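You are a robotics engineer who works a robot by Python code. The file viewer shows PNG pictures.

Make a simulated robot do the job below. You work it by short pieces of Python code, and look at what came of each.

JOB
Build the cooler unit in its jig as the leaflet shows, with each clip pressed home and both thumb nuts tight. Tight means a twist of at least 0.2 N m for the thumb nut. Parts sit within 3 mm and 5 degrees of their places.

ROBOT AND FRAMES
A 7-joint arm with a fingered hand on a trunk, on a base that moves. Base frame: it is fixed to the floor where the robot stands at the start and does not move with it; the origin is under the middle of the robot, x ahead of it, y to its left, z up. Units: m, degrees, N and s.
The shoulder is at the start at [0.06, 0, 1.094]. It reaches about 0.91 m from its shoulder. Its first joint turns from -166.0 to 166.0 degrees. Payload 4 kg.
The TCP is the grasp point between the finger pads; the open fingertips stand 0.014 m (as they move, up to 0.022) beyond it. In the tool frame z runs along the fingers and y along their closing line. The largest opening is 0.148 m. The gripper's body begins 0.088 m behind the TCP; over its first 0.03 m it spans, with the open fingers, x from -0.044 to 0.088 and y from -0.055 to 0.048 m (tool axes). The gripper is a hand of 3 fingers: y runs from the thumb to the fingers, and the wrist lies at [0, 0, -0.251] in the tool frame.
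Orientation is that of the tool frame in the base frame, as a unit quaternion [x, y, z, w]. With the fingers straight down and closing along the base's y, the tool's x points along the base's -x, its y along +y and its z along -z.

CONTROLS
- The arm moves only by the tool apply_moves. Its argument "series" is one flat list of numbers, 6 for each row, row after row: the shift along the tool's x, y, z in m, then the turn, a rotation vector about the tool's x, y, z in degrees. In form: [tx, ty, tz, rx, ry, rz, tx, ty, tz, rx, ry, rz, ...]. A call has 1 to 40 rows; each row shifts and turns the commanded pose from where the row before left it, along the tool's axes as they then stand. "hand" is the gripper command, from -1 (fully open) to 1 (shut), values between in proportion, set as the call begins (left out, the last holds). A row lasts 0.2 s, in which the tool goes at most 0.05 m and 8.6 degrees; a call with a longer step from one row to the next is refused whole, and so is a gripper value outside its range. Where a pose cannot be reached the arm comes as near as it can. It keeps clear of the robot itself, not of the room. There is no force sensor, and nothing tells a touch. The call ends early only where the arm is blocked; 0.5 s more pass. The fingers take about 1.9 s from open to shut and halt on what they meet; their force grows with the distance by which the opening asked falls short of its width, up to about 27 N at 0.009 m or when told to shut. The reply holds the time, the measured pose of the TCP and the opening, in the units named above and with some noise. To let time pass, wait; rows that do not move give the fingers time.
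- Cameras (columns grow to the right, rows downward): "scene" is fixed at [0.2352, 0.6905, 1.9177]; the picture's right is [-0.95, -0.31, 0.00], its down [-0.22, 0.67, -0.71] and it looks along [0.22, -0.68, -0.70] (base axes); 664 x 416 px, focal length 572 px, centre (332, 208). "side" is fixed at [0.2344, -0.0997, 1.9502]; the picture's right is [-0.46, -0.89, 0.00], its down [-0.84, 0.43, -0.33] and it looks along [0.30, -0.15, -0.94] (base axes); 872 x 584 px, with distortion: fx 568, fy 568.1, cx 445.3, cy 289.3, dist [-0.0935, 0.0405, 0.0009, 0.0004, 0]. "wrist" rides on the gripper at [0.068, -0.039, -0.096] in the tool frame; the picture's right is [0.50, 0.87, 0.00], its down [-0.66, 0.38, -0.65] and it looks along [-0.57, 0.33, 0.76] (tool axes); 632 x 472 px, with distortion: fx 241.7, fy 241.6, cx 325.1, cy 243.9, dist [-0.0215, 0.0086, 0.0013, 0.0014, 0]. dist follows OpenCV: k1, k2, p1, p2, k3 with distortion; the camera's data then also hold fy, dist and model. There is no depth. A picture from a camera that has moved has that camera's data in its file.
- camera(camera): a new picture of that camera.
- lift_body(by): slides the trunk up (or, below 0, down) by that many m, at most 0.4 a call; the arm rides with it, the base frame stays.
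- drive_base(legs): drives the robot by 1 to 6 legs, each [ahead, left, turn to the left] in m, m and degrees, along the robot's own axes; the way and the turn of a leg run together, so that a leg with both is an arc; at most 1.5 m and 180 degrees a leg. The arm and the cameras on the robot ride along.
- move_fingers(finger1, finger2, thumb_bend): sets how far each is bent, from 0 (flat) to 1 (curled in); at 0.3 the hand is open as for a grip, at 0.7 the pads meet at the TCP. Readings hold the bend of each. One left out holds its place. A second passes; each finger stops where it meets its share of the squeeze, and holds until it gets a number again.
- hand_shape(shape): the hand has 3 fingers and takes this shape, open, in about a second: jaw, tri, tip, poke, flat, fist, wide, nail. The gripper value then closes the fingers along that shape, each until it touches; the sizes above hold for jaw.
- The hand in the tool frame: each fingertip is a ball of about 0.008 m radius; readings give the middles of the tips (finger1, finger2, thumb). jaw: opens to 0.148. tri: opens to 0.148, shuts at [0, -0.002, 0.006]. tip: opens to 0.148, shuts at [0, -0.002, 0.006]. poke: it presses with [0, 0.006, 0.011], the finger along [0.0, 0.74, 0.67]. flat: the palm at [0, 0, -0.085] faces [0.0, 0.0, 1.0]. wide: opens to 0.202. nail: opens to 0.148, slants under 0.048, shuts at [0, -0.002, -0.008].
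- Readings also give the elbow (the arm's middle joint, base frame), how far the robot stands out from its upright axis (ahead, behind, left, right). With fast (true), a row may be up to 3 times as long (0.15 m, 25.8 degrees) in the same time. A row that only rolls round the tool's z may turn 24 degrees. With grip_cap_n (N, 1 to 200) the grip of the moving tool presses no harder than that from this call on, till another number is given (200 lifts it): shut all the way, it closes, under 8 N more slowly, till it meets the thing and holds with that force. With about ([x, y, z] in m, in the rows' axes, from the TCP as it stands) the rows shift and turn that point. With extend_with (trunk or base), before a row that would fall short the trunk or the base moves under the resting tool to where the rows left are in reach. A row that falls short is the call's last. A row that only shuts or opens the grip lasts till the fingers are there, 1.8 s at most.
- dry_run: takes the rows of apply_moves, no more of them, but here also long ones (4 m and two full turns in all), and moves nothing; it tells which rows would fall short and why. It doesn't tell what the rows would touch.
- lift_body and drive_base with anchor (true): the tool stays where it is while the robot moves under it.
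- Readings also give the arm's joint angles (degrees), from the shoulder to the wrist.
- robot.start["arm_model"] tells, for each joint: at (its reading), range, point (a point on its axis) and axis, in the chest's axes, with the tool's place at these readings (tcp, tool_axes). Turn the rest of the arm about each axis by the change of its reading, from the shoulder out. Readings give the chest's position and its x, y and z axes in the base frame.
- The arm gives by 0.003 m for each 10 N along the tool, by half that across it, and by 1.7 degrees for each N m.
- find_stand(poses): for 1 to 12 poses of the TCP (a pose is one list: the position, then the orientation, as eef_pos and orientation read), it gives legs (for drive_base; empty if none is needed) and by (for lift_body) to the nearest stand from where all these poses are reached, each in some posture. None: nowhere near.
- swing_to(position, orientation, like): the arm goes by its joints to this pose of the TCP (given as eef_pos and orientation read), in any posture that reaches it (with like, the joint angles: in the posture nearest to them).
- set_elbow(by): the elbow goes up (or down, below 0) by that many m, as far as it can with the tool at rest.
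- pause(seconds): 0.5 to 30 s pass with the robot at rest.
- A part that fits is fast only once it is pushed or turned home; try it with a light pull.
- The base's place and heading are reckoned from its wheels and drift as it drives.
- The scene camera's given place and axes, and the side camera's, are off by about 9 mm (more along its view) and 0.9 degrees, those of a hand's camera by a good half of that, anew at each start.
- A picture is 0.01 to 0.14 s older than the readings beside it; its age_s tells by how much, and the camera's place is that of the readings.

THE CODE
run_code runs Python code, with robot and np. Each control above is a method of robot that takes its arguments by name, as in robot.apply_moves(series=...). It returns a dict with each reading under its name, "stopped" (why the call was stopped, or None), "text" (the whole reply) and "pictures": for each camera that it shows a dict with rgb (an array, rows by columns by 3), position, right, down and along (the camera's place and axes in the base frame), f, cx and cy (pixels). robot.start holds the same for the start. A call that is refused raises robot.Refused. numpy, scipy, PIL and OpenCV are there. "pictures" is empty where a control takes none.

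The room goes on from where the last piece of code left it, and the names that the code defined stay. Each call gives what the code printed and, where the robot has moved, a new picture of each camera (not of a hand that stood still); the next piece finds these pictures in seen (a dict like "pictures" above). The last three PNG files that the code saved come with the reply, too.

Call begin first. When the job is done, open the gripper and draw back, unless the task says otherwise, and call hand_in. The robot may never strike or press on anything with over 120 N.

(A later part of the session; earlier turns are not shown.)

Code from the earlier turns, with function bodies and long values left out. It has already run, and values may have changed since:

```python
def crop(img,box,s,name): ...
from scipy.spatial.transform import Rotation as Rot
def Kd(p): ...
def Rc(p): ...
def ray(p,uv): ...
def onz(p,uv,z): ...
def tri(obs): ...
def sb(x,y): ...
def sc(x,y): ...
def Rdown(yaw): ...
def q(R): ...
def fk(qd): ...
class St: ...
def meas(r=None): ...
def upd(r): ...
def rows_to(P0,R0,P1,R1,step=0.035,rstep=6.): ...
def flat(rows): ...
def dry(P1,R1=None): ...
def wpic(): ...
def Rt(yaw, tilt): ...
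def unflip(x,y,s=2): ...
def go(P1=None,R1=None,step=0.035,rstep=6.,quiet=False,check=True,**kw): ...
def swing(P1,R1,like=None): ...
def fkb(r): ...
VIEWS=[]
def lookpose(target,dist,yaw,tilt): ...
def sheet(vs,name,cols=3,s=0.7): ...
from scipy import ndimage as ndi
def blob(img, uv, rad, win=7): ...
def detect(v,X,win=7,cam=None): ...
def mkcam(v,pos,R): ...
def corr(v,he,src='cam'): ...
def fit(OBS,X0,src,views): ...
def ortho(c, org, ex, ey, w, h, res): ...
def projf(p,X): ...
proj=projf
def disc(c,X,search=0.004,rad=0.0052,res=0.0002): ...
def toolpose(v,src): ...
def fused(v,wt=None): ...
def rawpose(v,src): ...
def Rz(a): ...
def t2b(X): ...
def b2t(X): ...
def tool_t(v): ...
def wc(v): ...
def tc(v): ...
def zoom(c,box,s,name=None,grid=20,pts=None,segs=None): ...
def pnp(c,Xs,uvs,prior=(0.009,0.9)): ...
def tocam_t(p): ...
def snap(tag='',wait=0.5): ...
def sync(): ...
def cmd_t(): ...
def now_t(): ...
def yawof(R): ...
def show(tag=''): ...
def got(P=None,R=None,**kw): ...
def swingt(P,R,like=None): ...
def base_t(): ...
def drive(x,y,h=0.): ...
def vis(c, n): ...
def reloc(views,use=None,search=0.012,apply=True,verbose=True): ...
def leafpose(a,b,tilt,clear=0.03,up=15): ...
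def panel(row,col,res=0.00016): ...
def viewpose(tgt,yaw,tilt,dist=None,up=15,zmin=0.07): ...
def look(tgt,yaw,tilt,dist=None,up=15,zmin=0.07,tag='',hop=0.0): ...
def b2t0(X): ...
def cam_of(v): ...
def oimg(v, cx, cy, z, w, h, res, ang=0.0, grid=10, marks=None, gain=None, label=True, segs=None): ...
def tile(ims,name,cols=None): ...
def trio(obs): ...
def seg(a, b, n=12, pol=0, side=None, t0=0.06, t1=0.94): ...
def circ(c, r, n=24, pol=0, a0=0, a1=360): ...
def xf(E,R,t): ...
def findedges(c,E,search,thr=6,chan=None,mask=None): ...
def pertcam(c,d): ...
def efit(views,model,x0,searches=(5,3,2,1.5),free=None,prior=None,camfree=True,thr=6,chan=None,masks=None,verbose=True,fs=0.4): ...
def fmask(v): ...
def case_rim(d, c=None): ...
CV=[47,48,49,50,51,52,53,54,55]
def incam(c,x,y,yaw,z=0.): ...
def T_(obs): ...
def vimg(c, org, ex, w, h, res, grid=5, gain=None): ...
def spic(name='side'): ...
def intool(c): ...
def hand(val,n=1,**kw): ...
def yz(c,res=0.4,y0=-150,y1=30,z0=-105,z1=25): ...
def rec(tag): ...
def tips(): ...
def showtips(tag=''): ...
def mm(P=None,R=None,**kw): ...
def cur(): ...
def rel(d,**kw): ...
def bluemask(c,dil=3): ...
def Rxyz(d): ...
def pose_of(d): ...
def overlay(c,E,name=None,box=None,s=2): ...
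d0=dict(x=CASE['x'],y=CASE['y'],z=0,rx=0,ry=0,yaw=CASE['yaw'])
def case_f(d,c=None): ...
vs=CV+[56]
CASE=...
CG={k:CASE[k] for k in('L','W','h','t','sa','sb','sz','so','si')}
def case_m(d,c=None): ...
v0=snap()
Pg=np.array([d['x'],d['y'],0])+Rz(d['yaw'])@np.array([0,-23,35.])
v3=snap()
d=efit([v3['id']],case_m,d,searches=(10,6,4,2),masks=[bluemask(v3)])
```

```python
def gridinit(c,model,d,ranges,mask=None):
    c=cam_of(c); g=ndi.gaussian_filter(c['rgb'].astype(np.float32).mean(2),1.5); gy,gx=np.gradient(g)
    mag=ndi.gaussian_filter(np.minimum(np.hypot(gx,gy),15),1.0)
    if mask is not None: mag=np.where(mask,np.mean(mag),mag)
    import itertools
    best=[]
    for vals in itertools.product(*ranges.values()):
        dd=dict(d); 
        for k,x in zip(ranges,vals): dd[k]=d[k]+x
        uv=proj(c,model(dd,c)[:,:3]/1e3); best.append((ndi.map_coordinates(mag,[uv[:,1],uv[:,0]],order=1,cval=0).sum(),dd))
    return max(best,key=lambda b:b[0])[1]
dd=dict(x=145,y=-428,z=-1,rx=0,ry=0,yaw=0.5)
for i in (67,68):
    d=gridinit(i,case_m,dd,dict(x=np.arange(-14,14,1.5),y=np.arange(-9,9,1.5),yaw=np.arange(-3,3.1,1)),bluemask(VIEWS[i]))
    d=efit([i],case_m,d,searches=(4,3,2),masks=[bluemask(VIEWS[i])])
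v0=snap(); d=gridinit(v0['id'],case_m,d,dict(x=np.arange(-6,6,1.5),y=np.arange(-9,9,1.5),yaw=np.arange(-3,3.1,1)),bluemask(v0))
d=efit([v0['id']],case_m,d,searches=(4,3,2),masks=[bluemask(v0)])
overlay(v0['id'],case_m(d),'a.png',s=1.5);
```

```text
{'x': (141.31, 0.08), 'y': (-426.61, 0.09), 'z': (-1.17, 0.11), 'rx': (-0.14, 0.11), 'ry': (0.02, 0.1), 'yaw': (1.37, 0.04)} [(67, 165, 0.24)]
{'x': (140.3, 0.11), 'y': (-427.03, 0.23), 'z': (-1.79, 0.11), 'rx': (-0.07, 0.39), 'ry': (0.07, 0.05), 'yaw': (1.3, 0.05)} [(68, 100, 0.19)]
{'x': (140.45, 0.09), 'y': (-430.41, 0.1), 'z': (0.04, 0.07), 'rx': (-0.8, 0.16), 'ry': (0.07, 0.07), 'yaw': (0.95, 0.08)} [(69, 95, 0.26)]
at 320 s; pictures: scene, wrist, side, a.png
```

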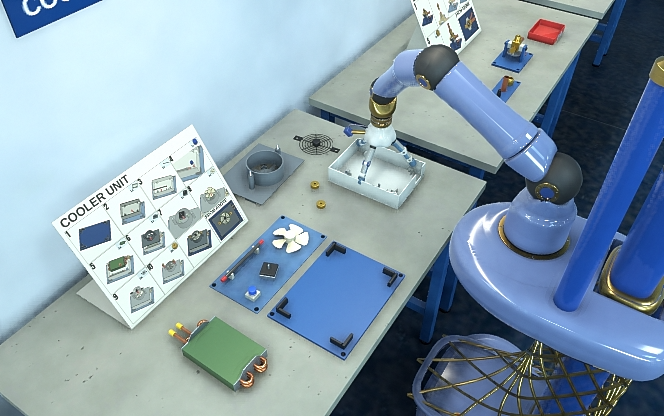

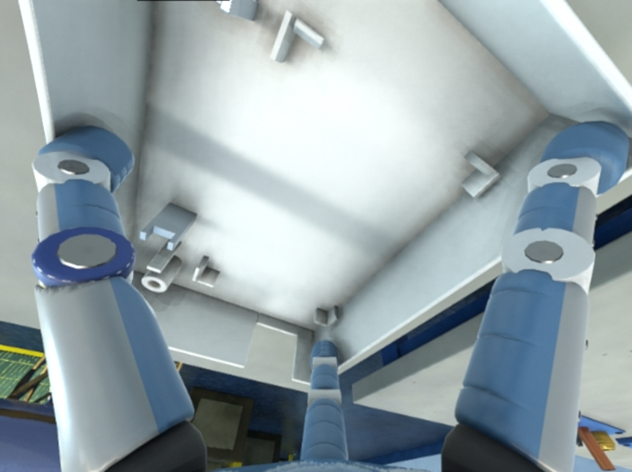

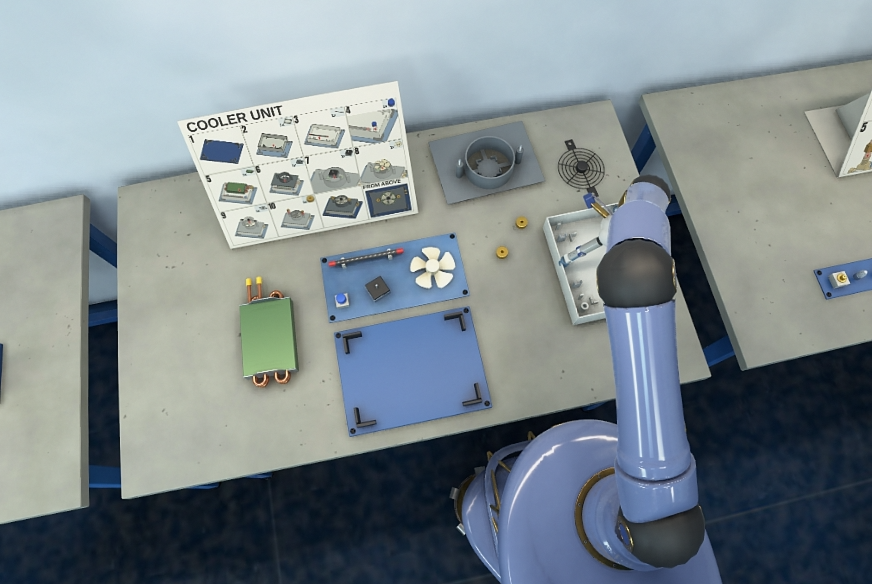

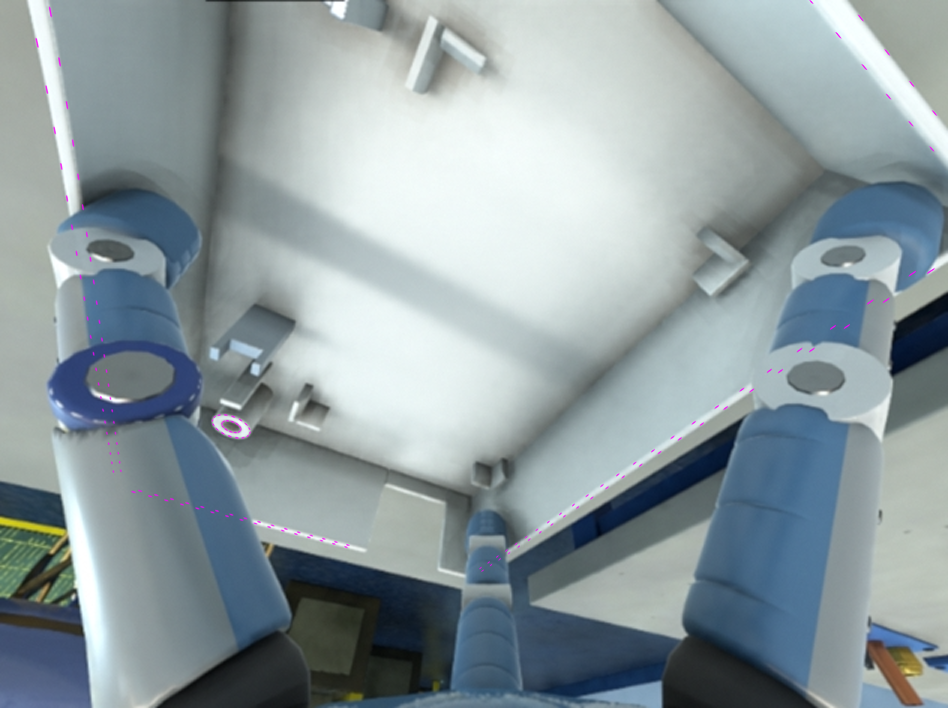

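```python
upd(robot.move_fingers(finger1=0.21,finger2=0.21,thumb_bend=0.23)); showtips()
v0=snap(); d=efit([v0['id']],case_m,dict(d,z=-1,rx=0),searches=(8,4,3,2),masks=[bluemask(v0)])
Pg=np.array([d['x'],d['y'],0])+Rz(d['yaw'])@np.array([0,-22,32.])
mm(Pg,step=0.004)
upd(robot.move_fingers(finger1=0.13,finger2=0.13,thumb_bend=0.13)); showtips()
upd(robot.move_fingers(finger1=0.08,finger2=0.08,thumb_bend=0.05)); showtips()
v0=snap(); d=efit([v0['id']],case_m,d,searches=(10,6,4,2),masks=[bluemask(v0)])
rel([0,0,12],step=0.003); 
for i in range(3):
    v2=snap(wait=1.5); showtips()
    if i==0: d=gridinit(v2['id'],case_m,dict(d,z=5),dict(z=np.arange(-6,7,1.5),rx=np.arange(-6,6.1,1),y=np.arange(-4,4.1,2)),bluemask(v2))
    d=efit([v2['id']],case_m,d,searches=(5,3,2),masks=[bluemask(v2)])
overlay(v2['id'],case_m(d),'a.png',s=1.5);
```

```text
w 0.1452 r [97.  90.3 88.1] tips [[84.4, 47.8, -1.8], [-78.3, 44.9, 1.9], [0.7, -88.1, 2.8]]
{'x': (139.9, 0.08), 'y': (-429.65, 0.15), 'z': (-1.08, 0.08), 'rx': (-0.45, 0.26), 'ry': (0.12, 0.06), 'yaw': (0.89, 0.06)} [(70, 100, 0.18)]
 t 322.4 pos [ 140.9 -452.3   32.6] err [ 0.6 -0.6  0.6] rot [ 0.17 -0.09  0.13] w 0.1452 q [-4.4, 54.6, -32.2, 92.3, 38.5, 44.6, 43.3] chest 1.1441
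 w 0.159 r [104.3 101.8  97.3] tips [[90.6, 51.7, -5.9], [-88.5, 50.4, -5.3], [-0.6, -97.3, -3.4]]
 w 0.159 r [104.4 103.6  96.1] tips [[90.7, 51.7, -5.9], [-90.8, 49.9, -5.7], [0.5, -96.1, -5.8]]
{'x': (141.09, 0.77), 'y': (-429.49, 0.19), 'z': (0.28, 0.14), 'rx': (0.0, 0.33), 'ry': (0.26, 0.11), 'yaw': (0.92, 0.11)} [(71, 88, 0.23)]
 t 326.4 pos [ 140.3 -451.9   44.5] err [ 0.1 -0.2  0.5] rot [0.07 0.01 0.18] w 0.1589 q [-5.0, 53.3, -33.0, 92.5, 37.6, 45.8, 43.9] chest 1.1441
 w 0.1589 r [104.4 103.4  97.6] tips [[90.7, 51.7, -5.9], [-90.1, 50.8, -4.3], [-0.8, -97.6, -4.6]]
{'x': (137.12, 0.81), 'y': (-430.46, 0.28), 'z': (10.75, 0.16), 'rx': (-2.02, 0.38), 'ry': (0.19, 0.13), 'yaw': (0.69, 0.17)} [(72, 76, 0.26)]
 w 0.1589 r [104.4 103.4  97.6] tips [[90.7, 51.7, -5.9], [-90.1, 50.8, -4.3], [-0.8, -97.6, -4.6]]
{'x': (137.0, 0.83), 'y': (-430.55, 0.29), 'z': (10.67, 0.16), 'rx': (-2.06, 0.39), 'ry': (0.23, 0.13), 'yaw': (0.64, 0.17)} [(73, 78, 0.24)]
 w 0.1589 r [104.4 103.4  97.6] tips [[90.7, 51.7, -5.9], [-90.1, 50.8, -4.3], [-0.8, -97.6, -4.6]]
{'x': (137.29, 0.81), 'y': (-430.53, 0.28), 'z': (10.76, 0.16), 'rx': (-1.93, 0.38), 'ry': (0.23, 0.13), 'yaw': (0.63, 0.17)} [(74, 76, 0.27)]
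at 331 s; pictures: scene, wrist, side, a.png
```

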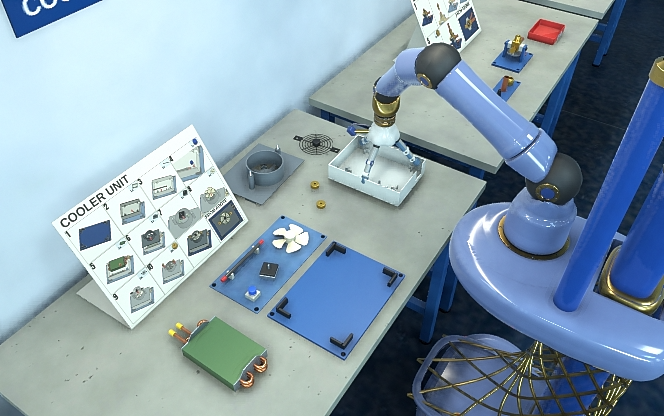

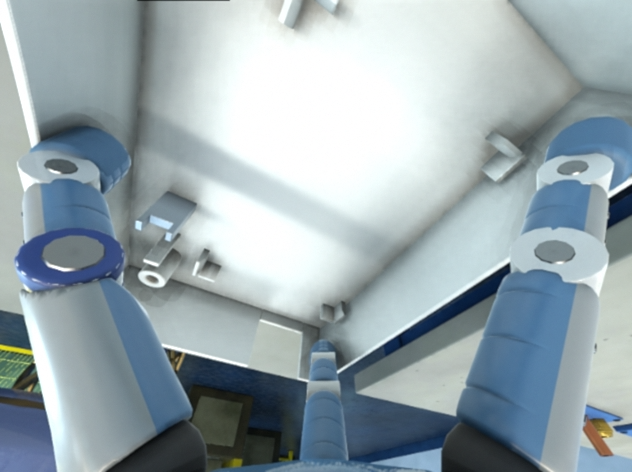

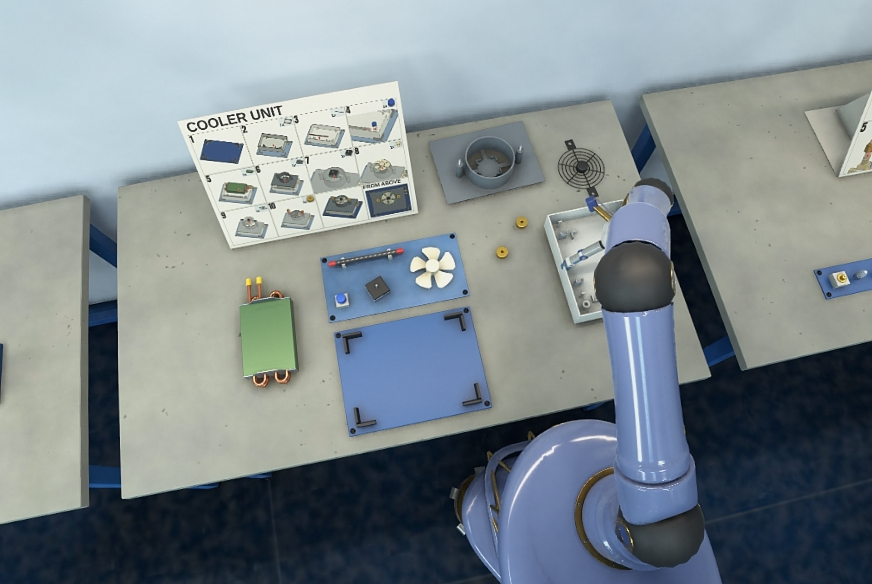

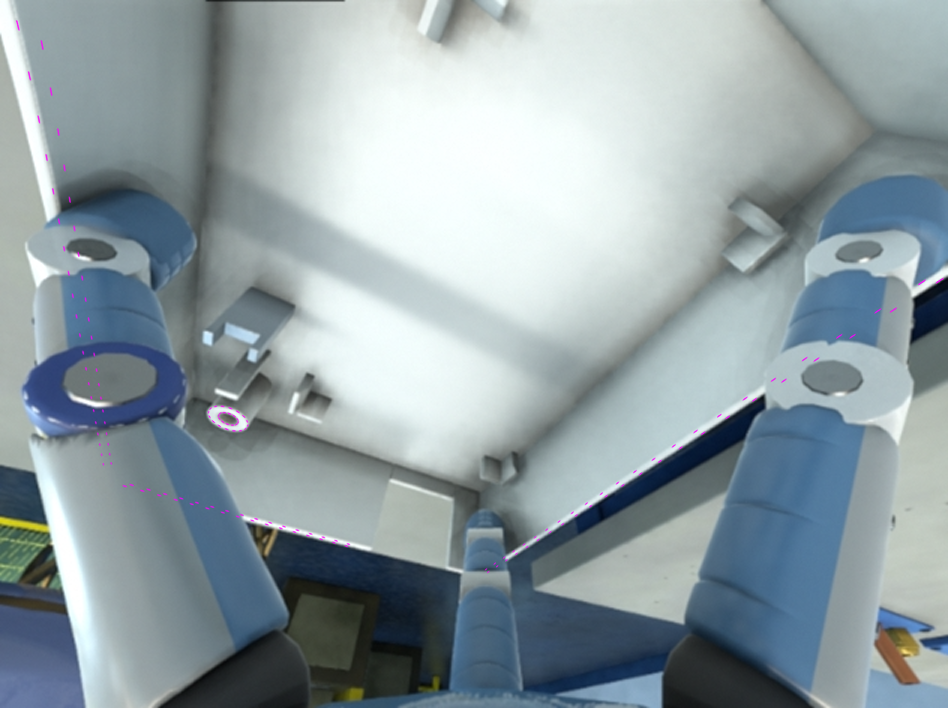

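```python
def rect(a0,a1,b0,b1,z,n=3,pol=1,sides='abcd'):
    E=[]
    if 'a' in sides: E.append(seg((a0,b0,z),(a1,b0,z),n,pol,(0,1,0),.25,.75))
    if 'b' in sides: E.append(seg((a0,b1,z),(a1,b1,z),n,pol,(0,-1,0),.25,.75))
    if 'c' in sides: E.append(seg((a0,b0,z),(a0,b1,z),n,pol,(1,0,0),.25,.75))
    if 'd' in sides: E.append(seg((a1,b0,z),(a1,b1,z),n,pol,(-1,0,0),.25,.75))
    return np.vstack(E)
EC=[case_f(dict(CG,x=0,y=0,yaw=0))]
for a in (-34.8,74.8):
    for b in (62.7,48.8): EC.append(rect(a-3,a+3,b-1.3,b+1.3,32.6,2,1,'ab'))
EC.append(rect(-64.1,-61.3,51.7,59.7,32,3,1,'cd'))
EC.append(rect(-114.7,-112,-64,-24,13,8,1,'cd'))
for sa in(-1,1):
    for b0,b1 in((20.8,31.5),(-75.2,-64.5)): EC.append(rect(min(sa*78.8,sa*81.3),max(sa*78.8,sa*81.3),b0,b1,17.5,3,1,'cd'))
    for b0,b1 in((33.1,35.6),(-79.3,-76.8)): EC.append(rect(min(sa*66.5,sa*81.3),max(sa*66.5,sa*81.3),b0,b1,17.5,3,1,'ab'))
EC=np.vstack(EC)
def case_m(d,c=None): return xf(EC,*pose_of(d))
d=gridinit(74,case_m,dict(d,x=140,y=-429.5,z=11,rx=0,ry=0,yaw=0.9),dict(x=np.arange(-3,3.1,1),z=np.arange(-3,3.1,1),rx=np.arange(-2,2.1,0.5),y=np.arange(-3,3.1,1)),bluemask(v2))
d=efit([74],case_m,d,searches=(4,3,2),masks=[bluemask(v2)])
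overlay(74,case_m(d),'a.png',s=2);
```

```text
{'x': (140.3, 0.16), 'y': (-429.55, 0.08), 'z': (11.68, 0.07), 'rx': (-1.29, 0.12), 'ry': (0.17, 0.07), 'yaw': (1.25, 0.08)} [(74, 138, 0.45)]
at 331 s; pictures: a.png
```

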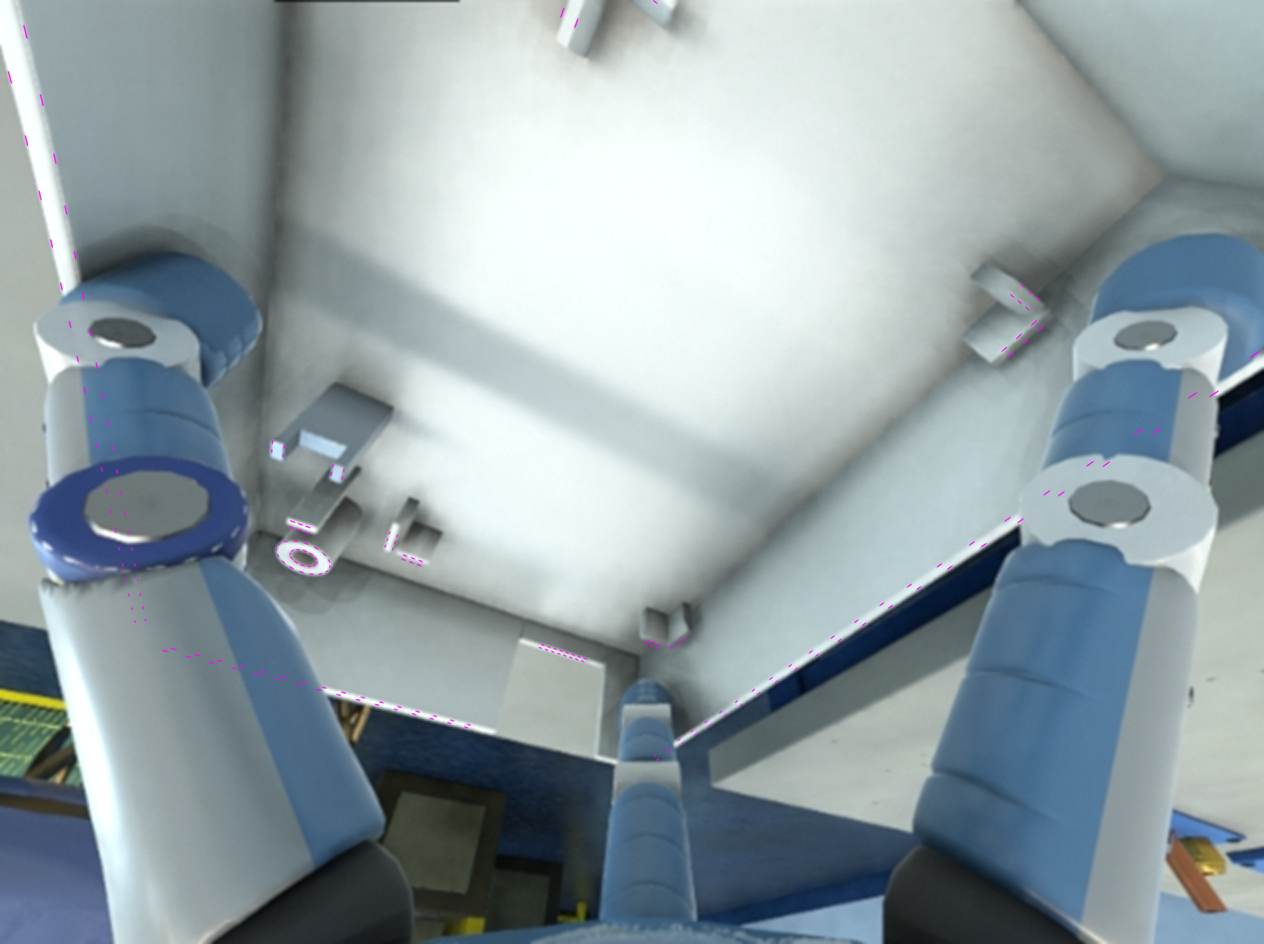

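```python
def inhand(v,d):
    if isinstance(v,int): v=VIEWS[v]
    p,R=tool_t(v); Ro,to=pose_of(d); return R.T@Ro,R.T@(to-p*1e3)
def toolfor(H,d):
    Ro,to=pose_of(d); R=Ro@H[0].T; return to-R@H[1],R
def objat(v,H):
    if isinstance(v,int): v=VIEWS[v]
    p,R=tool_t(v); Ro=R@H[0]; to=p*1e3+R@H[1]; e=Rot.from_matrix(Ro).as_euler('xyz',degrees=True)
    return dict(x=to[0],y=to[1],z=to[2],rx=e[0],ry=e[1],yaw=e[2])
H=inhand(74,d); print(H)
mm(*toolfor(H,dict(d,z=55)),step=0.006)
mm(*toolfor(H,dict(x=70,y=-215,z=55,yaw=45)),step=0.012,rstep=2.5); showtips()
mm(*toolfor(H,dict(x=0,y=0,z=50,yaw=90)),step=0.012,rstep=2.5); showtips()
v2=snap(wait=1); d=efit([v2['id']],case_m,objat(v2,H),searches=(5,3,2),masks=[bluemask(v2)])
print(objat(v2,H))
overlay(v2['id'],case_m(d),'a.png',s=1.5);
```

```text
(array([[ 1.    ,  0.0037,  0.0023],
       [ 0.0038, -0.9997, -0.0237],
       [ 0.0022,  0.0237, -0.9997]]), array([  0.7725, -22.09  ,  31.9957]))
 t 332.9 pos [ 139.7 -453.1   87.6] err [-0.5 -1.5  0.6] rot [0.01 0.03 0.04] w 0.1589 q [-6.5, 48.7, -35.5, 92.8, 34.7, 50.1, 45.7] chest 1.1441
 t 337.4 pos [  86.  -232.5   87.8] err [ 0.3 -0.8  1.4] rot [ 0.14  0.34 -0.12] w 0.1592 q [-28.1, 37.1, -25.5, 110.1, 26.2, 39.7, 31.1] chest 1.1437
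 w 0.1592 r [104.4 103.4  97.6] tips [[90.5, 52.0, -5.6], [-90.1, 50.8, -4.3], [-0.8, -97.6, -4.6]]
 t 341.9 pos [24.5 -1.2 82.9] err [ 1.6 -0.5  1.4] rot [ 0.31  0.31 -0.37] w 0.1591 q [-48.1, 40.1, -13.2, 101.3, 15.0, 41.4, 26.5] chest 1.1437
 w 0.1591 r [104.4 103.4  97.6] tips [[90.5, 52.0, -5.6], [-90.1, 50.8, -4.3], [-0.8, -97.6, -4.6]]
{'x': (1.88, 0.09), 'y': (0.17, 0.17), 'z': (51.25, 0.09), 'rx': (0.28, 0.14), 'ry': (-0.21, 0.07), 'yaw': (89.62, 0.08)} [(75, 141, 0.39)]
{'x': np.float64(1.6948981607939295), 'y': np.float64(0.10382467200721901), 'z': np.float64(51.608448056824344), 'rx': np.float64(0.15947724085398104), 'ry': np.float64(-0.278601978007433), 'yaw': np.float64(89.64086891258752)}
at 343 s; pictures: scene, wrist, side, a.png
```

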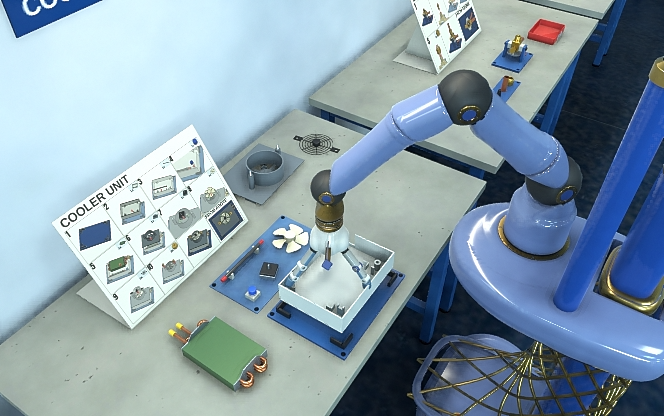

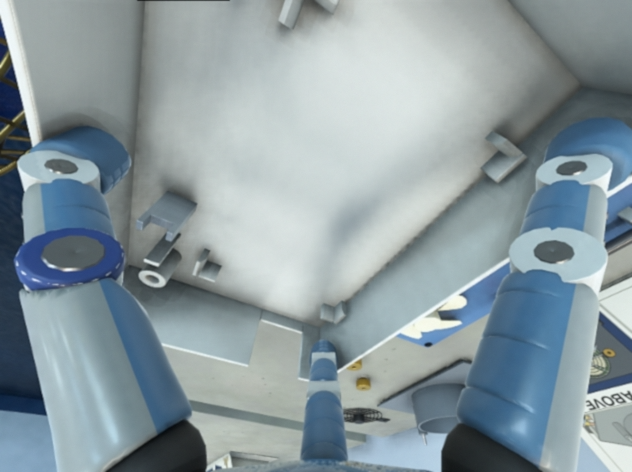

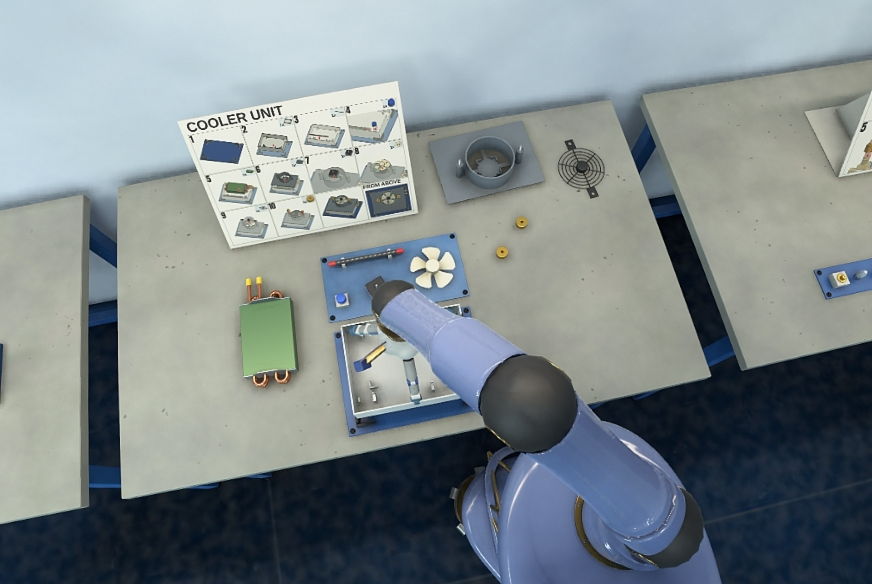

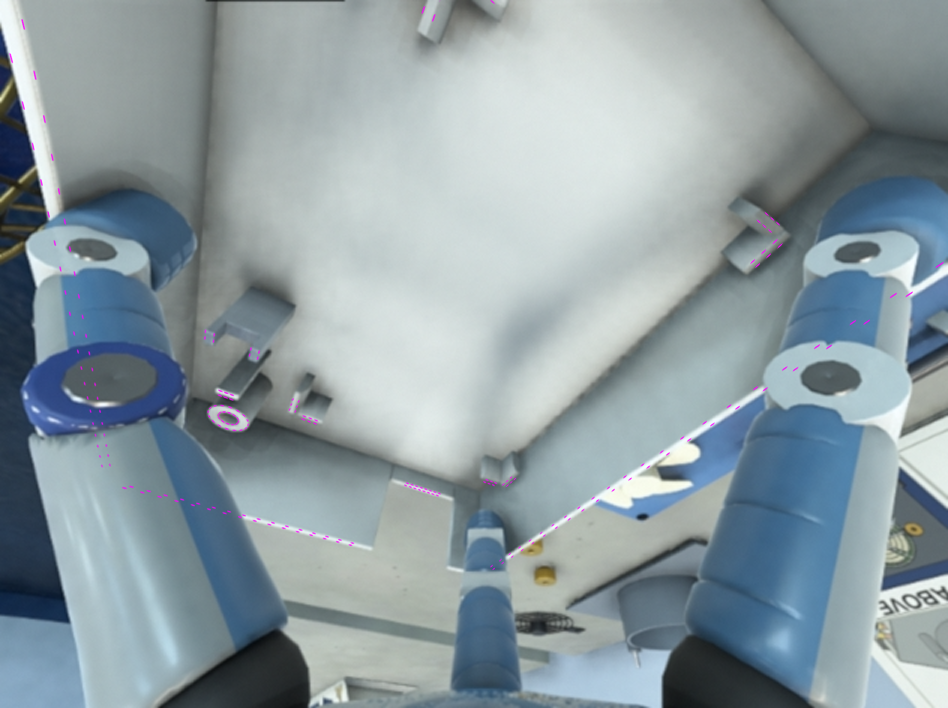

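```python
def servo(Pt,Rt_,gain=(1,1,1),rot=True,**kw):
    # move the command by the gap between the measured and the wanted tool pose
    p,R=now_t(); pc,Rcm=cur()
    return mm(pc+(np.array(Pt)-p*1e3)*np.array(gain),(Rt_@R.T@Rcm) if rot else Rcm,**kw)
def fmt(d): return {k:round(float(x),2) for k,x in d.items()}
H=inhand(v2,d)
servo(*toolfor(H,dict(x=0,y=0,z=27,yaw=90)),step=0.005)
v2=snap(); d=efit([v2['id']],case_m,objat(v2,H),searches=(4,2),masks=[bluemask(v2)])
if max(abs(d['x']),abs(d['y']))>0.8:
    servo(*toolfor(inhand(v2,d),dict(x=0,y=0,z=25,yaw=90)),gain=(.8,.8,1),step=0.003)
    v2=snap(); d=efit([v2['id']],case_m,objat(v2,H),searches=(4,2),masks=[bluemask(v2)])
for z in (17,11,6.5):
    rel([0,0,z-objat(v2,H)['z']],step=0.002)
    v2=snap(); d=efit([v2['id']],case_m,objat(v2,H),searches=(6,4,2),masks=[bluemask(v2)]); print('  rigid',fmt(objat(v2,H))); showtips()
    if abs(d['z']-objat(v2,H)['z'])>2.5: break
```

```text
t 344.2 pos [22.1 -0.9 58.7] err [ 2.  -0.2  1.6] rot [ 0.45  0.3  -0.31] w 0.1591 q [-47.8, 42.7, -12.3, 101.8, 15.5, 38.0, 25.9] chest 1.1437
{'x': (-0.92, 0.09), 'y': (0.19, 0.17), 'z': (26.67, 0.09), 'rx': (0.14, 0.14), 'ry': (-0.16, 0.07), 'yaw': (90.12, 0.08)} [(76, 134, 0.38)]
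 t 345.1 pos [22.4 -0.7 55.9] err [ 1.8 -0.   0.6] rot [ 0.12  0.12 -0.09] w 0.1591 q [-48.4, 43.1, -12.7, 101.8, 15.1, 37.7, 26.4] chest 1.1437
{'x': (0.04, 0.09), 'y': (0.15, 0.17), 'z': (24.47, 0.09), 'rx': (-0.21, 0.14), 'ry': (0.25, 0.07), 'yaw': (90.12, 0.09)} [(77, 137, 0.41)]
 t 346.9 pos [22.9 -0.2 48.7] err [2.3 0.5 0.9] rot [ 0.13  0.13 -0.1 ] w 0.1591 q [-48.2, 44.1, -12.4, 101.5, 15.3, 37.0, 26.3] chest 1.1437
{'x': (0.85, 0.09), 'y': (0.73, 0.17), 'z': (16.96, 0.08), 'rx': (-0.24, 0.14), 'ry': (0.32, 0.06), 'yaw': (90.1, 0.08)} [(78, 135, 0.37)]
  rigid {'x': 0.88, 'y': 0.82, 'z': 17.06, 'rx': -0.24, 'ry': 0.26, 'yaw': 90.1}
 w 0.1591 r [104.4 103.4  97.6] tips [[90.5, 52.0, -5.6], [-90.1, 50.8, -4.3], [-0.8, -97.6, -4.6]]
 t 348.6 pos [22.4 -1.4 42.8] err [ 1.8 -0.7  1. ] rot [ 0.2   0.12 -0.14] w 0.1591 q [-47.9, 44.7, -12.1, 101.6, 15.5, 36.2, 26.1] chest 1.1437
{'x': (-0.37, 0.08), 'y': (-0.38, 0.17), 'z': (10.18, 0.08), 'rx': (-0.26, 0.14), 'ry': (0.3, 0.06), 'yaw': (90.14, 0.08)} [(79, 135, 0.39)]
  rigid {'x': -0.33, 'y': -0.25, 'z': 10.32, 'rx': -0.19, 'ry': 0.27, 'yaw': 90.08}
 w 0.1591 r [104.4 103.4  97.6] tips [[90.5, 52.0, -5.6], [-90.1, 50.8, -4.3], [-0.8, -97.6, -4.6]]
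 t 349.7 pos [21.9  0.3 39.9] err [1.4 1.  2. ] rot [ 0.2   0.12 -0.08] w 0.1591 q [-48.0, 45.1, -12.0, 101.5, 15.6, 35.9, 26.1] chest 1.1437
{'x': (-0.82, 0.08), 'y': (1.02, 0.16), 'z': (7.91, 0.08), 'rx': (-0.1, 0.13), 'ry': (0.2, 0.07), 'yaw': (90.02, 0.07)} [(80, 125, 0.39)]
  rigid {'x': -1.01, 'y': 0.99, 'z': 7.89, 'rx': -0.23, 'ry': 0.24, 'yaw': 90.13}
 w 0.1591 r [104.4 103.4  97.6] tips [[90.5, 52.0, -5.6], [-90.1, 50.8, -4.3], [-0.8, -97.6, -4.6]]
at 350 s; pictures: scene, wrist, side
```

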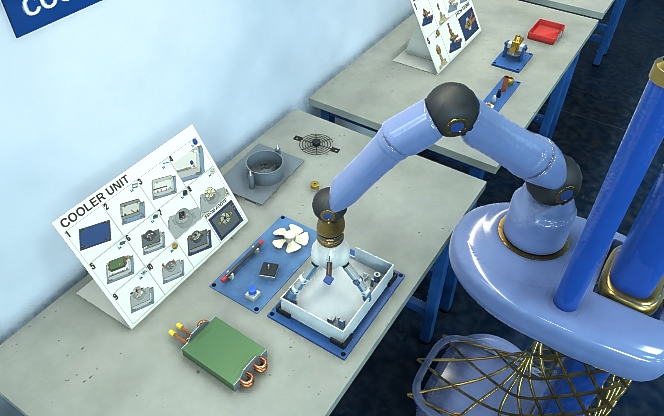

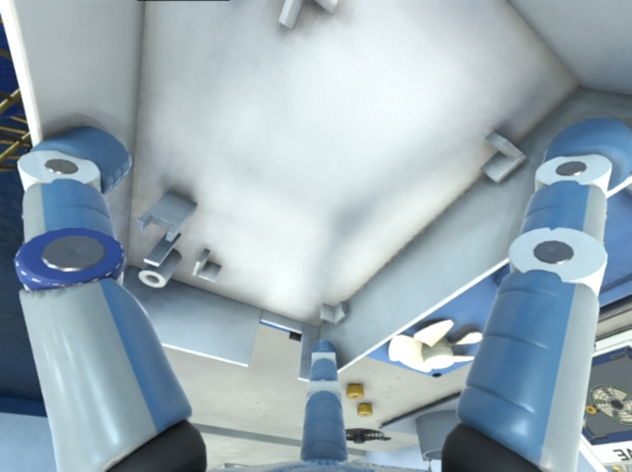

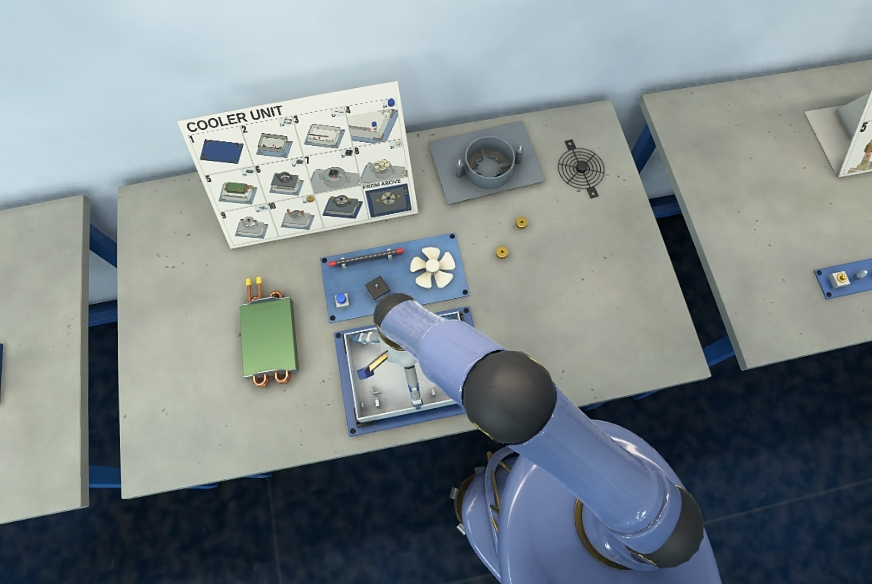

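```python
rel([0,0,-3],step=0.0015)
v2=snap(); d=efit([v2['id']],case_m,objat(v2,H),searches=(6,4,2),masks=[bluemask(v2)]); print('  rigid',fmt(objat(v2,H))); showtips()
upd(robot.move_fingers(finger1=0.22,finger2=0.22,thumb_bend=0.25)); showtips()
rel([0,0,12],step=0.004)
upd(robot.move_fingers(finger1=0.3,finger2=0.3,thumb_bend=0.3)); showtips()
rel([0,0,80],step=0.012)
upd(robot.hand_shape(shape='wide'))
a=look([0,-0.02,0.03],-30,-25,dist=0.24,up=5,zmin=0.10); b=look([0,-0.02,0.03],-100,-20,dist=0.22,up=5,zmin=0.10)
reloc([a,b],use=['tNR','tNL','tFR'],search=0.004,apply=False)
CJ=efit([a['id'],b['id']],case_m,dict(x=0,y=0,z=6,rx=0,ry=0,yaw=90),searches=(4,2),masks=[bluemask(a),bluemask(b)])
```

```text
t 351.0 pos [22.4 -0.4 39.6] err [1.8 0.3 4.7] rot [ 0.18  0.09 -0.15] w 0.1594 q [-47.9, 45.2, -12.0, 101.5, 15.6, 35.8, 26.1] chest 1.1437
{'x': (-0.87, 0.09), 'y': (0.77, 0.17), 'z': (7.48, 0.08), 'rx': (-0.42, 0.14), 'ry': (0.25, 0.07), 'yaw': (90.18, 0.08)} [(81, 121, 0.36)]
  rigid {'x': -0.45, 'y': 0.74, 'z': 6.12, 'rx': 0.0, 'ry': 0.2, 'yaw': 90.05}
 w 0.1596 r [104.9 103.5  97.2] tips [[91.8, 50.8, -7.3], [-90.5, 50.3, -5.8], [-0.8, -97.2, -5.2]]
 w 0.1463 r [ 96.9 102.1  88.9] tips [[83.9, 48.4, -0.7], [-88.5, 51.0, -3.6], [-0.5, -88.9, 1.6]]
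 t 353.3 pos [21.7  0.4 49.1] err [1.1 1.1 2.2] rot [ 0.26  0.17 -0.05] w 0.1463 q [-48.1, 44.0, -12.2, 101.6, 15.3, 36.9, 26.3] chest 1.1437
 w 0.1268 r [81.5 92.8 82.2] tips [[70.9, 40.1, 5.8], [-80.0, 47.0, 1.9], [-0.5, -82.2, 5.9]]
 t 356.0 pos [ 21.4   0.1 128.8] err [0.8 0.8 1.9] rot [ 0.23  0.2  -0.11] w 0.1268 q [-50.9, 35.2, -16.0, 100.9, 13.5, 46.7, 27.8] chest 1.1457
view 82  tcp [-0.01  -0.02   0.146] q [-29.1, 41.0, 4.3, 89.2, 11.4, 71.3, -32.7] chest 1.1457
view 83  tcp [-0.006 -0.004  0.135] q [-33.9, 28.8, -4.9, 112.8, 36.0, 40.7, 11.5] chest 1.1433
reloc [-0.45 -0.25  0.  ] 0.024 [(82, 'tNR', 82, [0.0, -0.1]), (82, 'tNL', 80, [-0.6, -0.0]), (82, 'tFR', 79, [-0.0, -0.3]), (83, 'tNR', 81, [0.1, 0.2]), (83, 'tNL', 88, [0.1, -0.3]), (83, 'tFR', 79, [0.2, 0.1])]
{'x': (-1.53, 0.42), 'y': (0.82, 0.42), 'z': (8.05, 0.36), 'rx': (-0.04, 0.12), 'ry': (0.02, 0.11), 'yaw': (90.0, 0.06)} [(82, 237, 0.14), (83, 221, 0.15)]
at 363 s; pictures: scene, wrist, side
```

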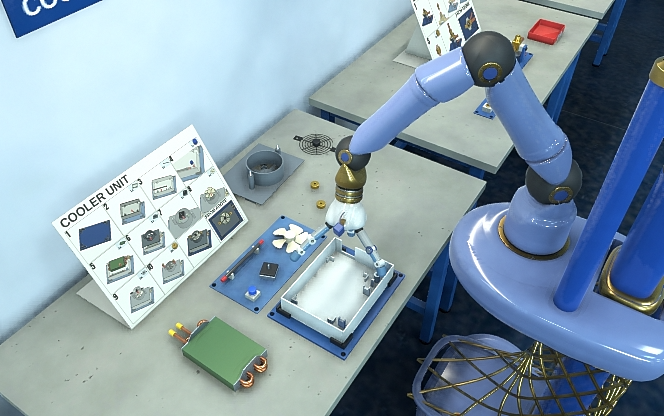

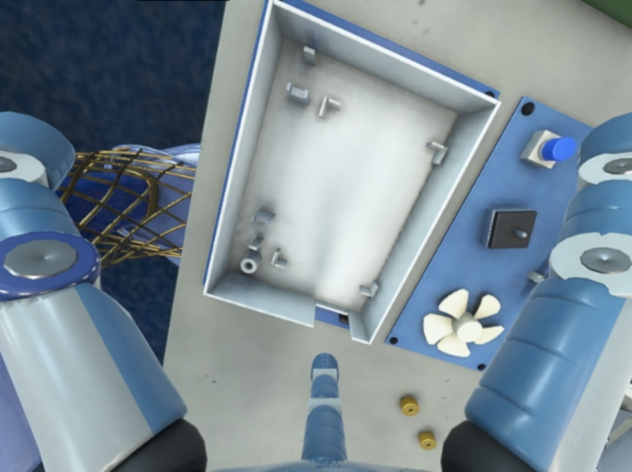

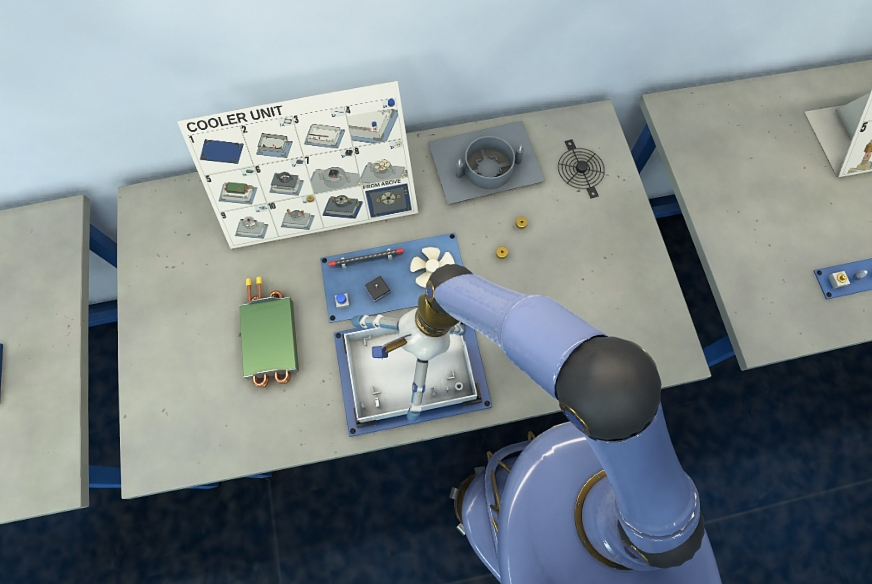

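```python
tile([oimg(v,252,40,27,190,44,0.14,grid=10) for v in (28,29,31,35)],'a.png',1)
tile([oimg(v,170,114,28,50,50,0.14,grid=10) for v in (28,29,35,41)]+[vimg(wc(v),(170,114,18),ex,50,50,0.14,grid=5) for v,ex in ((30,(0,-1,0)),(31,(0,-1,0)),(39,(-1,0,0)),(42,(0.707,-0.707,0)))],'b.png',4)
```

```text
at 363 s; pictures: a.png, b.png
```

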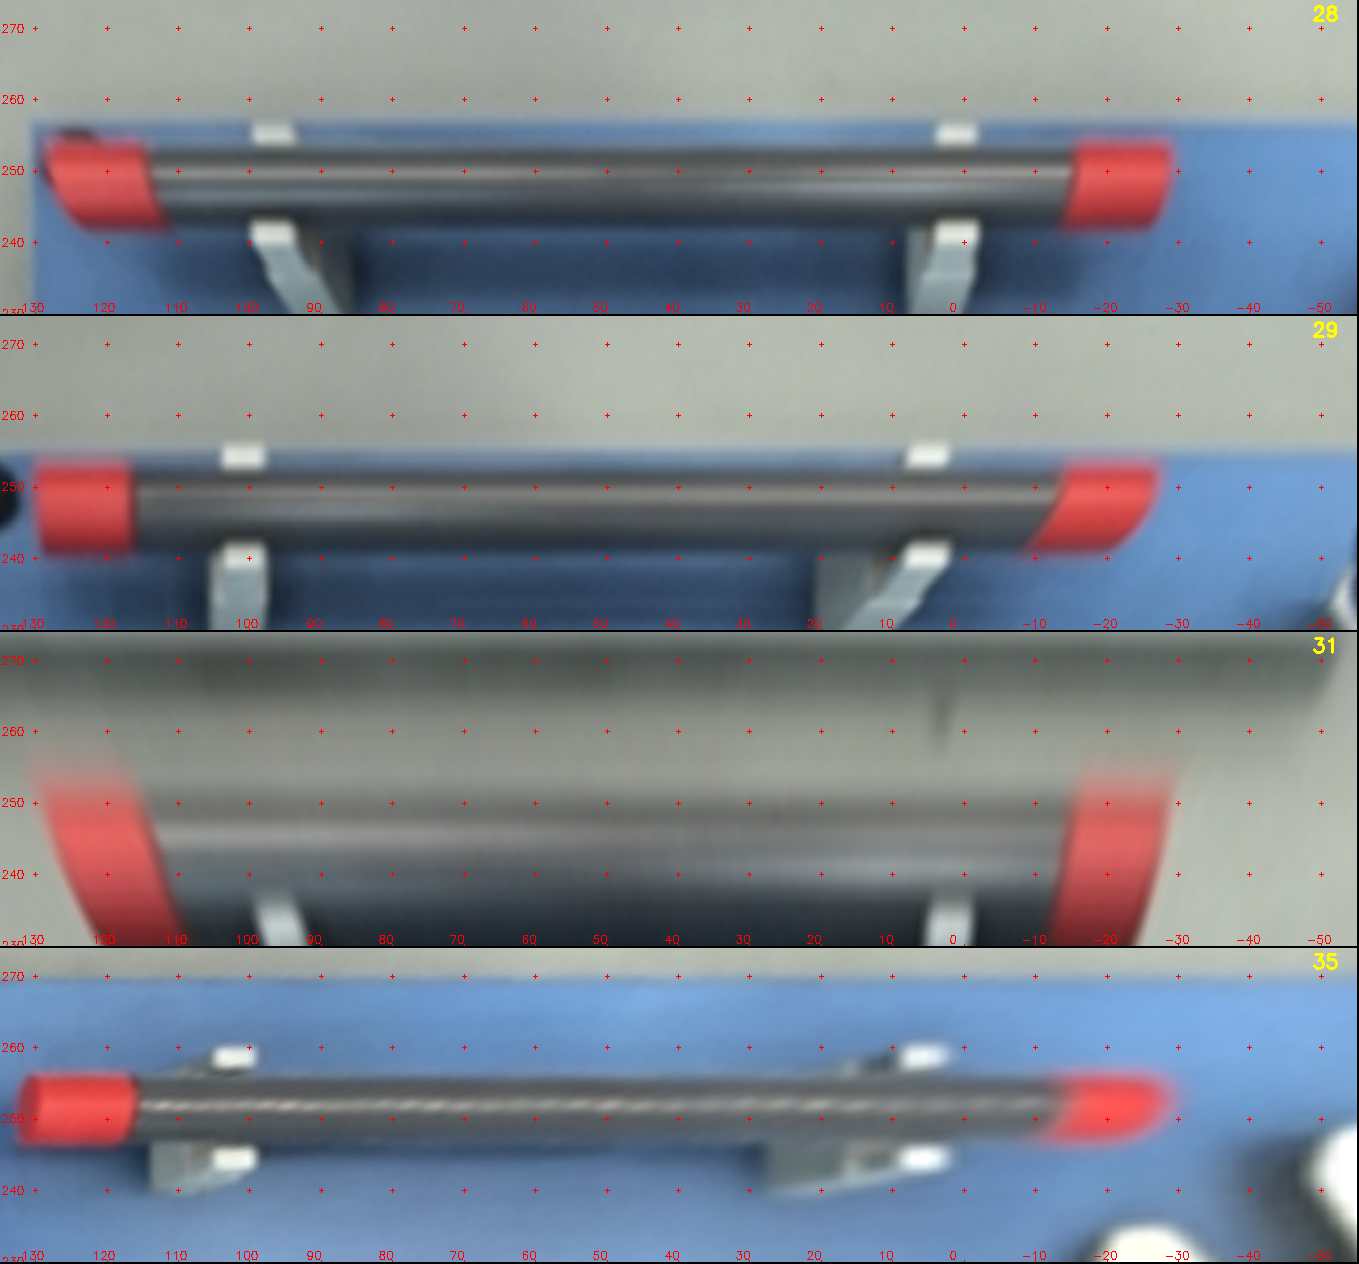

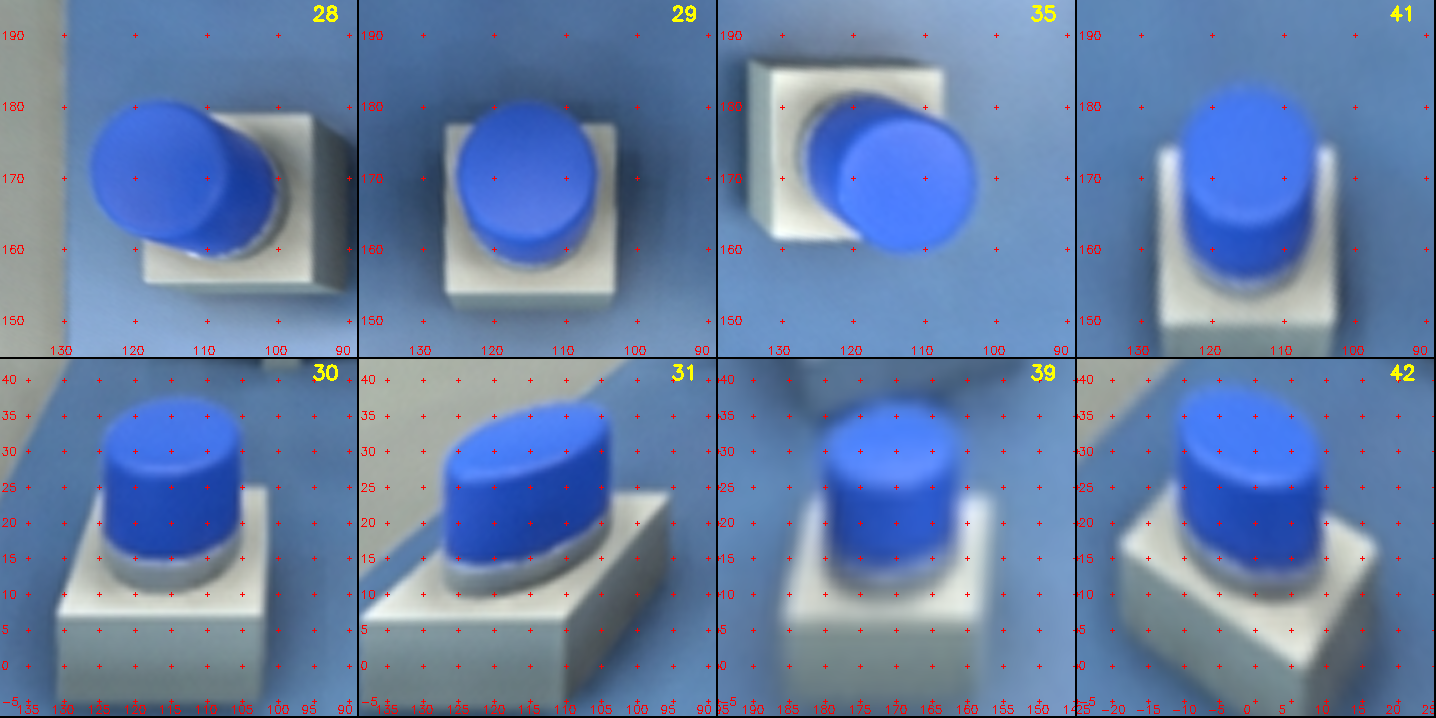

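```python
def cylsil(a,b,r,c,n=10,pol=0,t0=0.1,t1=0.9):
    a=np.array(a,float);b=np.array(b,float);ax=(b-a)/np.linalg.norm(b-a)
    o=c['position']*1e3-a; o=o-ax*(o@ax); D=np.linalg.norm(o); e1=o/D; e2=np.cross(ax,e1); ca=r/D; sa=np.sqrt(max(1-ca*ca,0))
    return np.vstack([seg(a+r*(ca*e1+s*sa*e2),b+r*(ca*e1+s*sa*e2),n,pol,-s*e2,t0,t1) for s in(1,-1)])
def arc3(ctr_,ax,r,c,n=6,span=60,pol=0,side=None):
    # the part of a circle (axis ax) that faces the camera
    ax=np.array(ax,float);o=c['position']*1e3-ctr_;o=o-ax*(o@ax);e1=o/np.linalg.norm(o);e2=np.cross(ax,e1)
    a=np.radians(np.linspace(-span,span,n))[:,None]; e=np.cos(a)*e1+np.sin(a)*e2; t=-np.sin(a)*e1+np.cos(a)*e2
    return np.c_[ctr_+r*e,t,np.tile(ax if side is None else side,(n,1)),np.full(n,pol)]
def rod_m(d,c):
    R=Rxyz(d); t=np.array([d['x'],d['y'],d['z']]); ax=R[:,0]; l=d.get('l',66); L=d.get('L',80); r=d.get('r',4.5); rc=d.get('rc',5.0)
    E=[cylsil(t-ax*40,t+ax*40,r,c,20,0,0,1)]
    for s in(1,-1):
        E+=[cylsil(t+s*ax*55,t+s*ax*(l-2),r,c,3),cylsil(t+s*ax*l,t+s*ax*L,rc,c,4,0,.25,.75)]
        o=c['position']*1e3-t
        E+=[arc3(t+s*ax*l,ax,rc if s*(o@ax)>l else r,c,5,45)]
        e=arc3(t+s*ax*L,ax,rc,c,5,45)
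        if s*(o@ax)>L: e[:,:3]=2*(t+s*ax*L)-e[:,:3]
        E+=[e]
    return np.vstack(E)
ROD=efit([27,28,29,30,31,34,35,41],rod_m,dict(x=251.5,y=51.5,z=23,ry=0,yaw=90,l=66,L=80,r=4.5,rc=5.),searches=(4,3,2),thr=4)
tile([overlay(v,rod_m(ROD,wc(v)),box=b,s=3) for v,b in((28,(230,200,480,280)),(29,(130,210,380,290)))],'a.png',1)
def plug_m(d,c):
    R=Rxyz(d); t=np.array([d['x'],d['y'],d['z']]); ax=R[:,2]; r=d.get('r',9.5)
    e=xf(circ((0,0,0),r,28),R,t); o=c['position']*1e3-t; far=(-(e[:,6:9])@o)<-0.2*np.linalg.norm(o-ax*(o@ax))
    return np.vstack([e[np.argsort(-(e[:,6:9])@o)[:14]],cylsil(t,t-ax*d.get('hb',12),r,c,4),arc3(t-ax*d.get('hb',12),ax,r,c,8,50)])
PLUG=efit([28,29,30,31,35,41,42],plug_m,dict(x=170.5,y=115,z=32,yaw=0,r=9.5,hb=12),free=['x','y','z','r','hb'],searches=(4,3,2),thr=4)
```

```text
{'x': (252.82, 0.33), 'y': (50.21, 0.22), 'z': (21.37, 0.34), 'ry': (-0.06, 0.09), 'yaw': (90.13, 0.09), 'l': (66.01, 0.16), 'L': (79.42, 0.18), 'r': (4.51, 0.03), 'rc': (4.66, 0.06)} [(27, 67, 0.22), (28, 88, 0.17), (29, 87, 0.08), (30, 87, 0.05), (31, 88, 0.12), (34, 64, 0.26), (35, 87, 0.15), (41, 74, 0.08)]
{'x': (170.11, 0.31), 'y': (114.82, 0.23), 'z': (31.93, 0.37), 'r': (9.51, 0.05), 'hb': (11.07, 0.18)} [(28, 30, 0.18), (29, 29, 0.13), (30, 30, 0.09), (31, 30, 0.18), (35, 29, 0.1), (41, 30, 0.12), (42, 30, 0.08)]
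at 363 s; pictures: a.png
```

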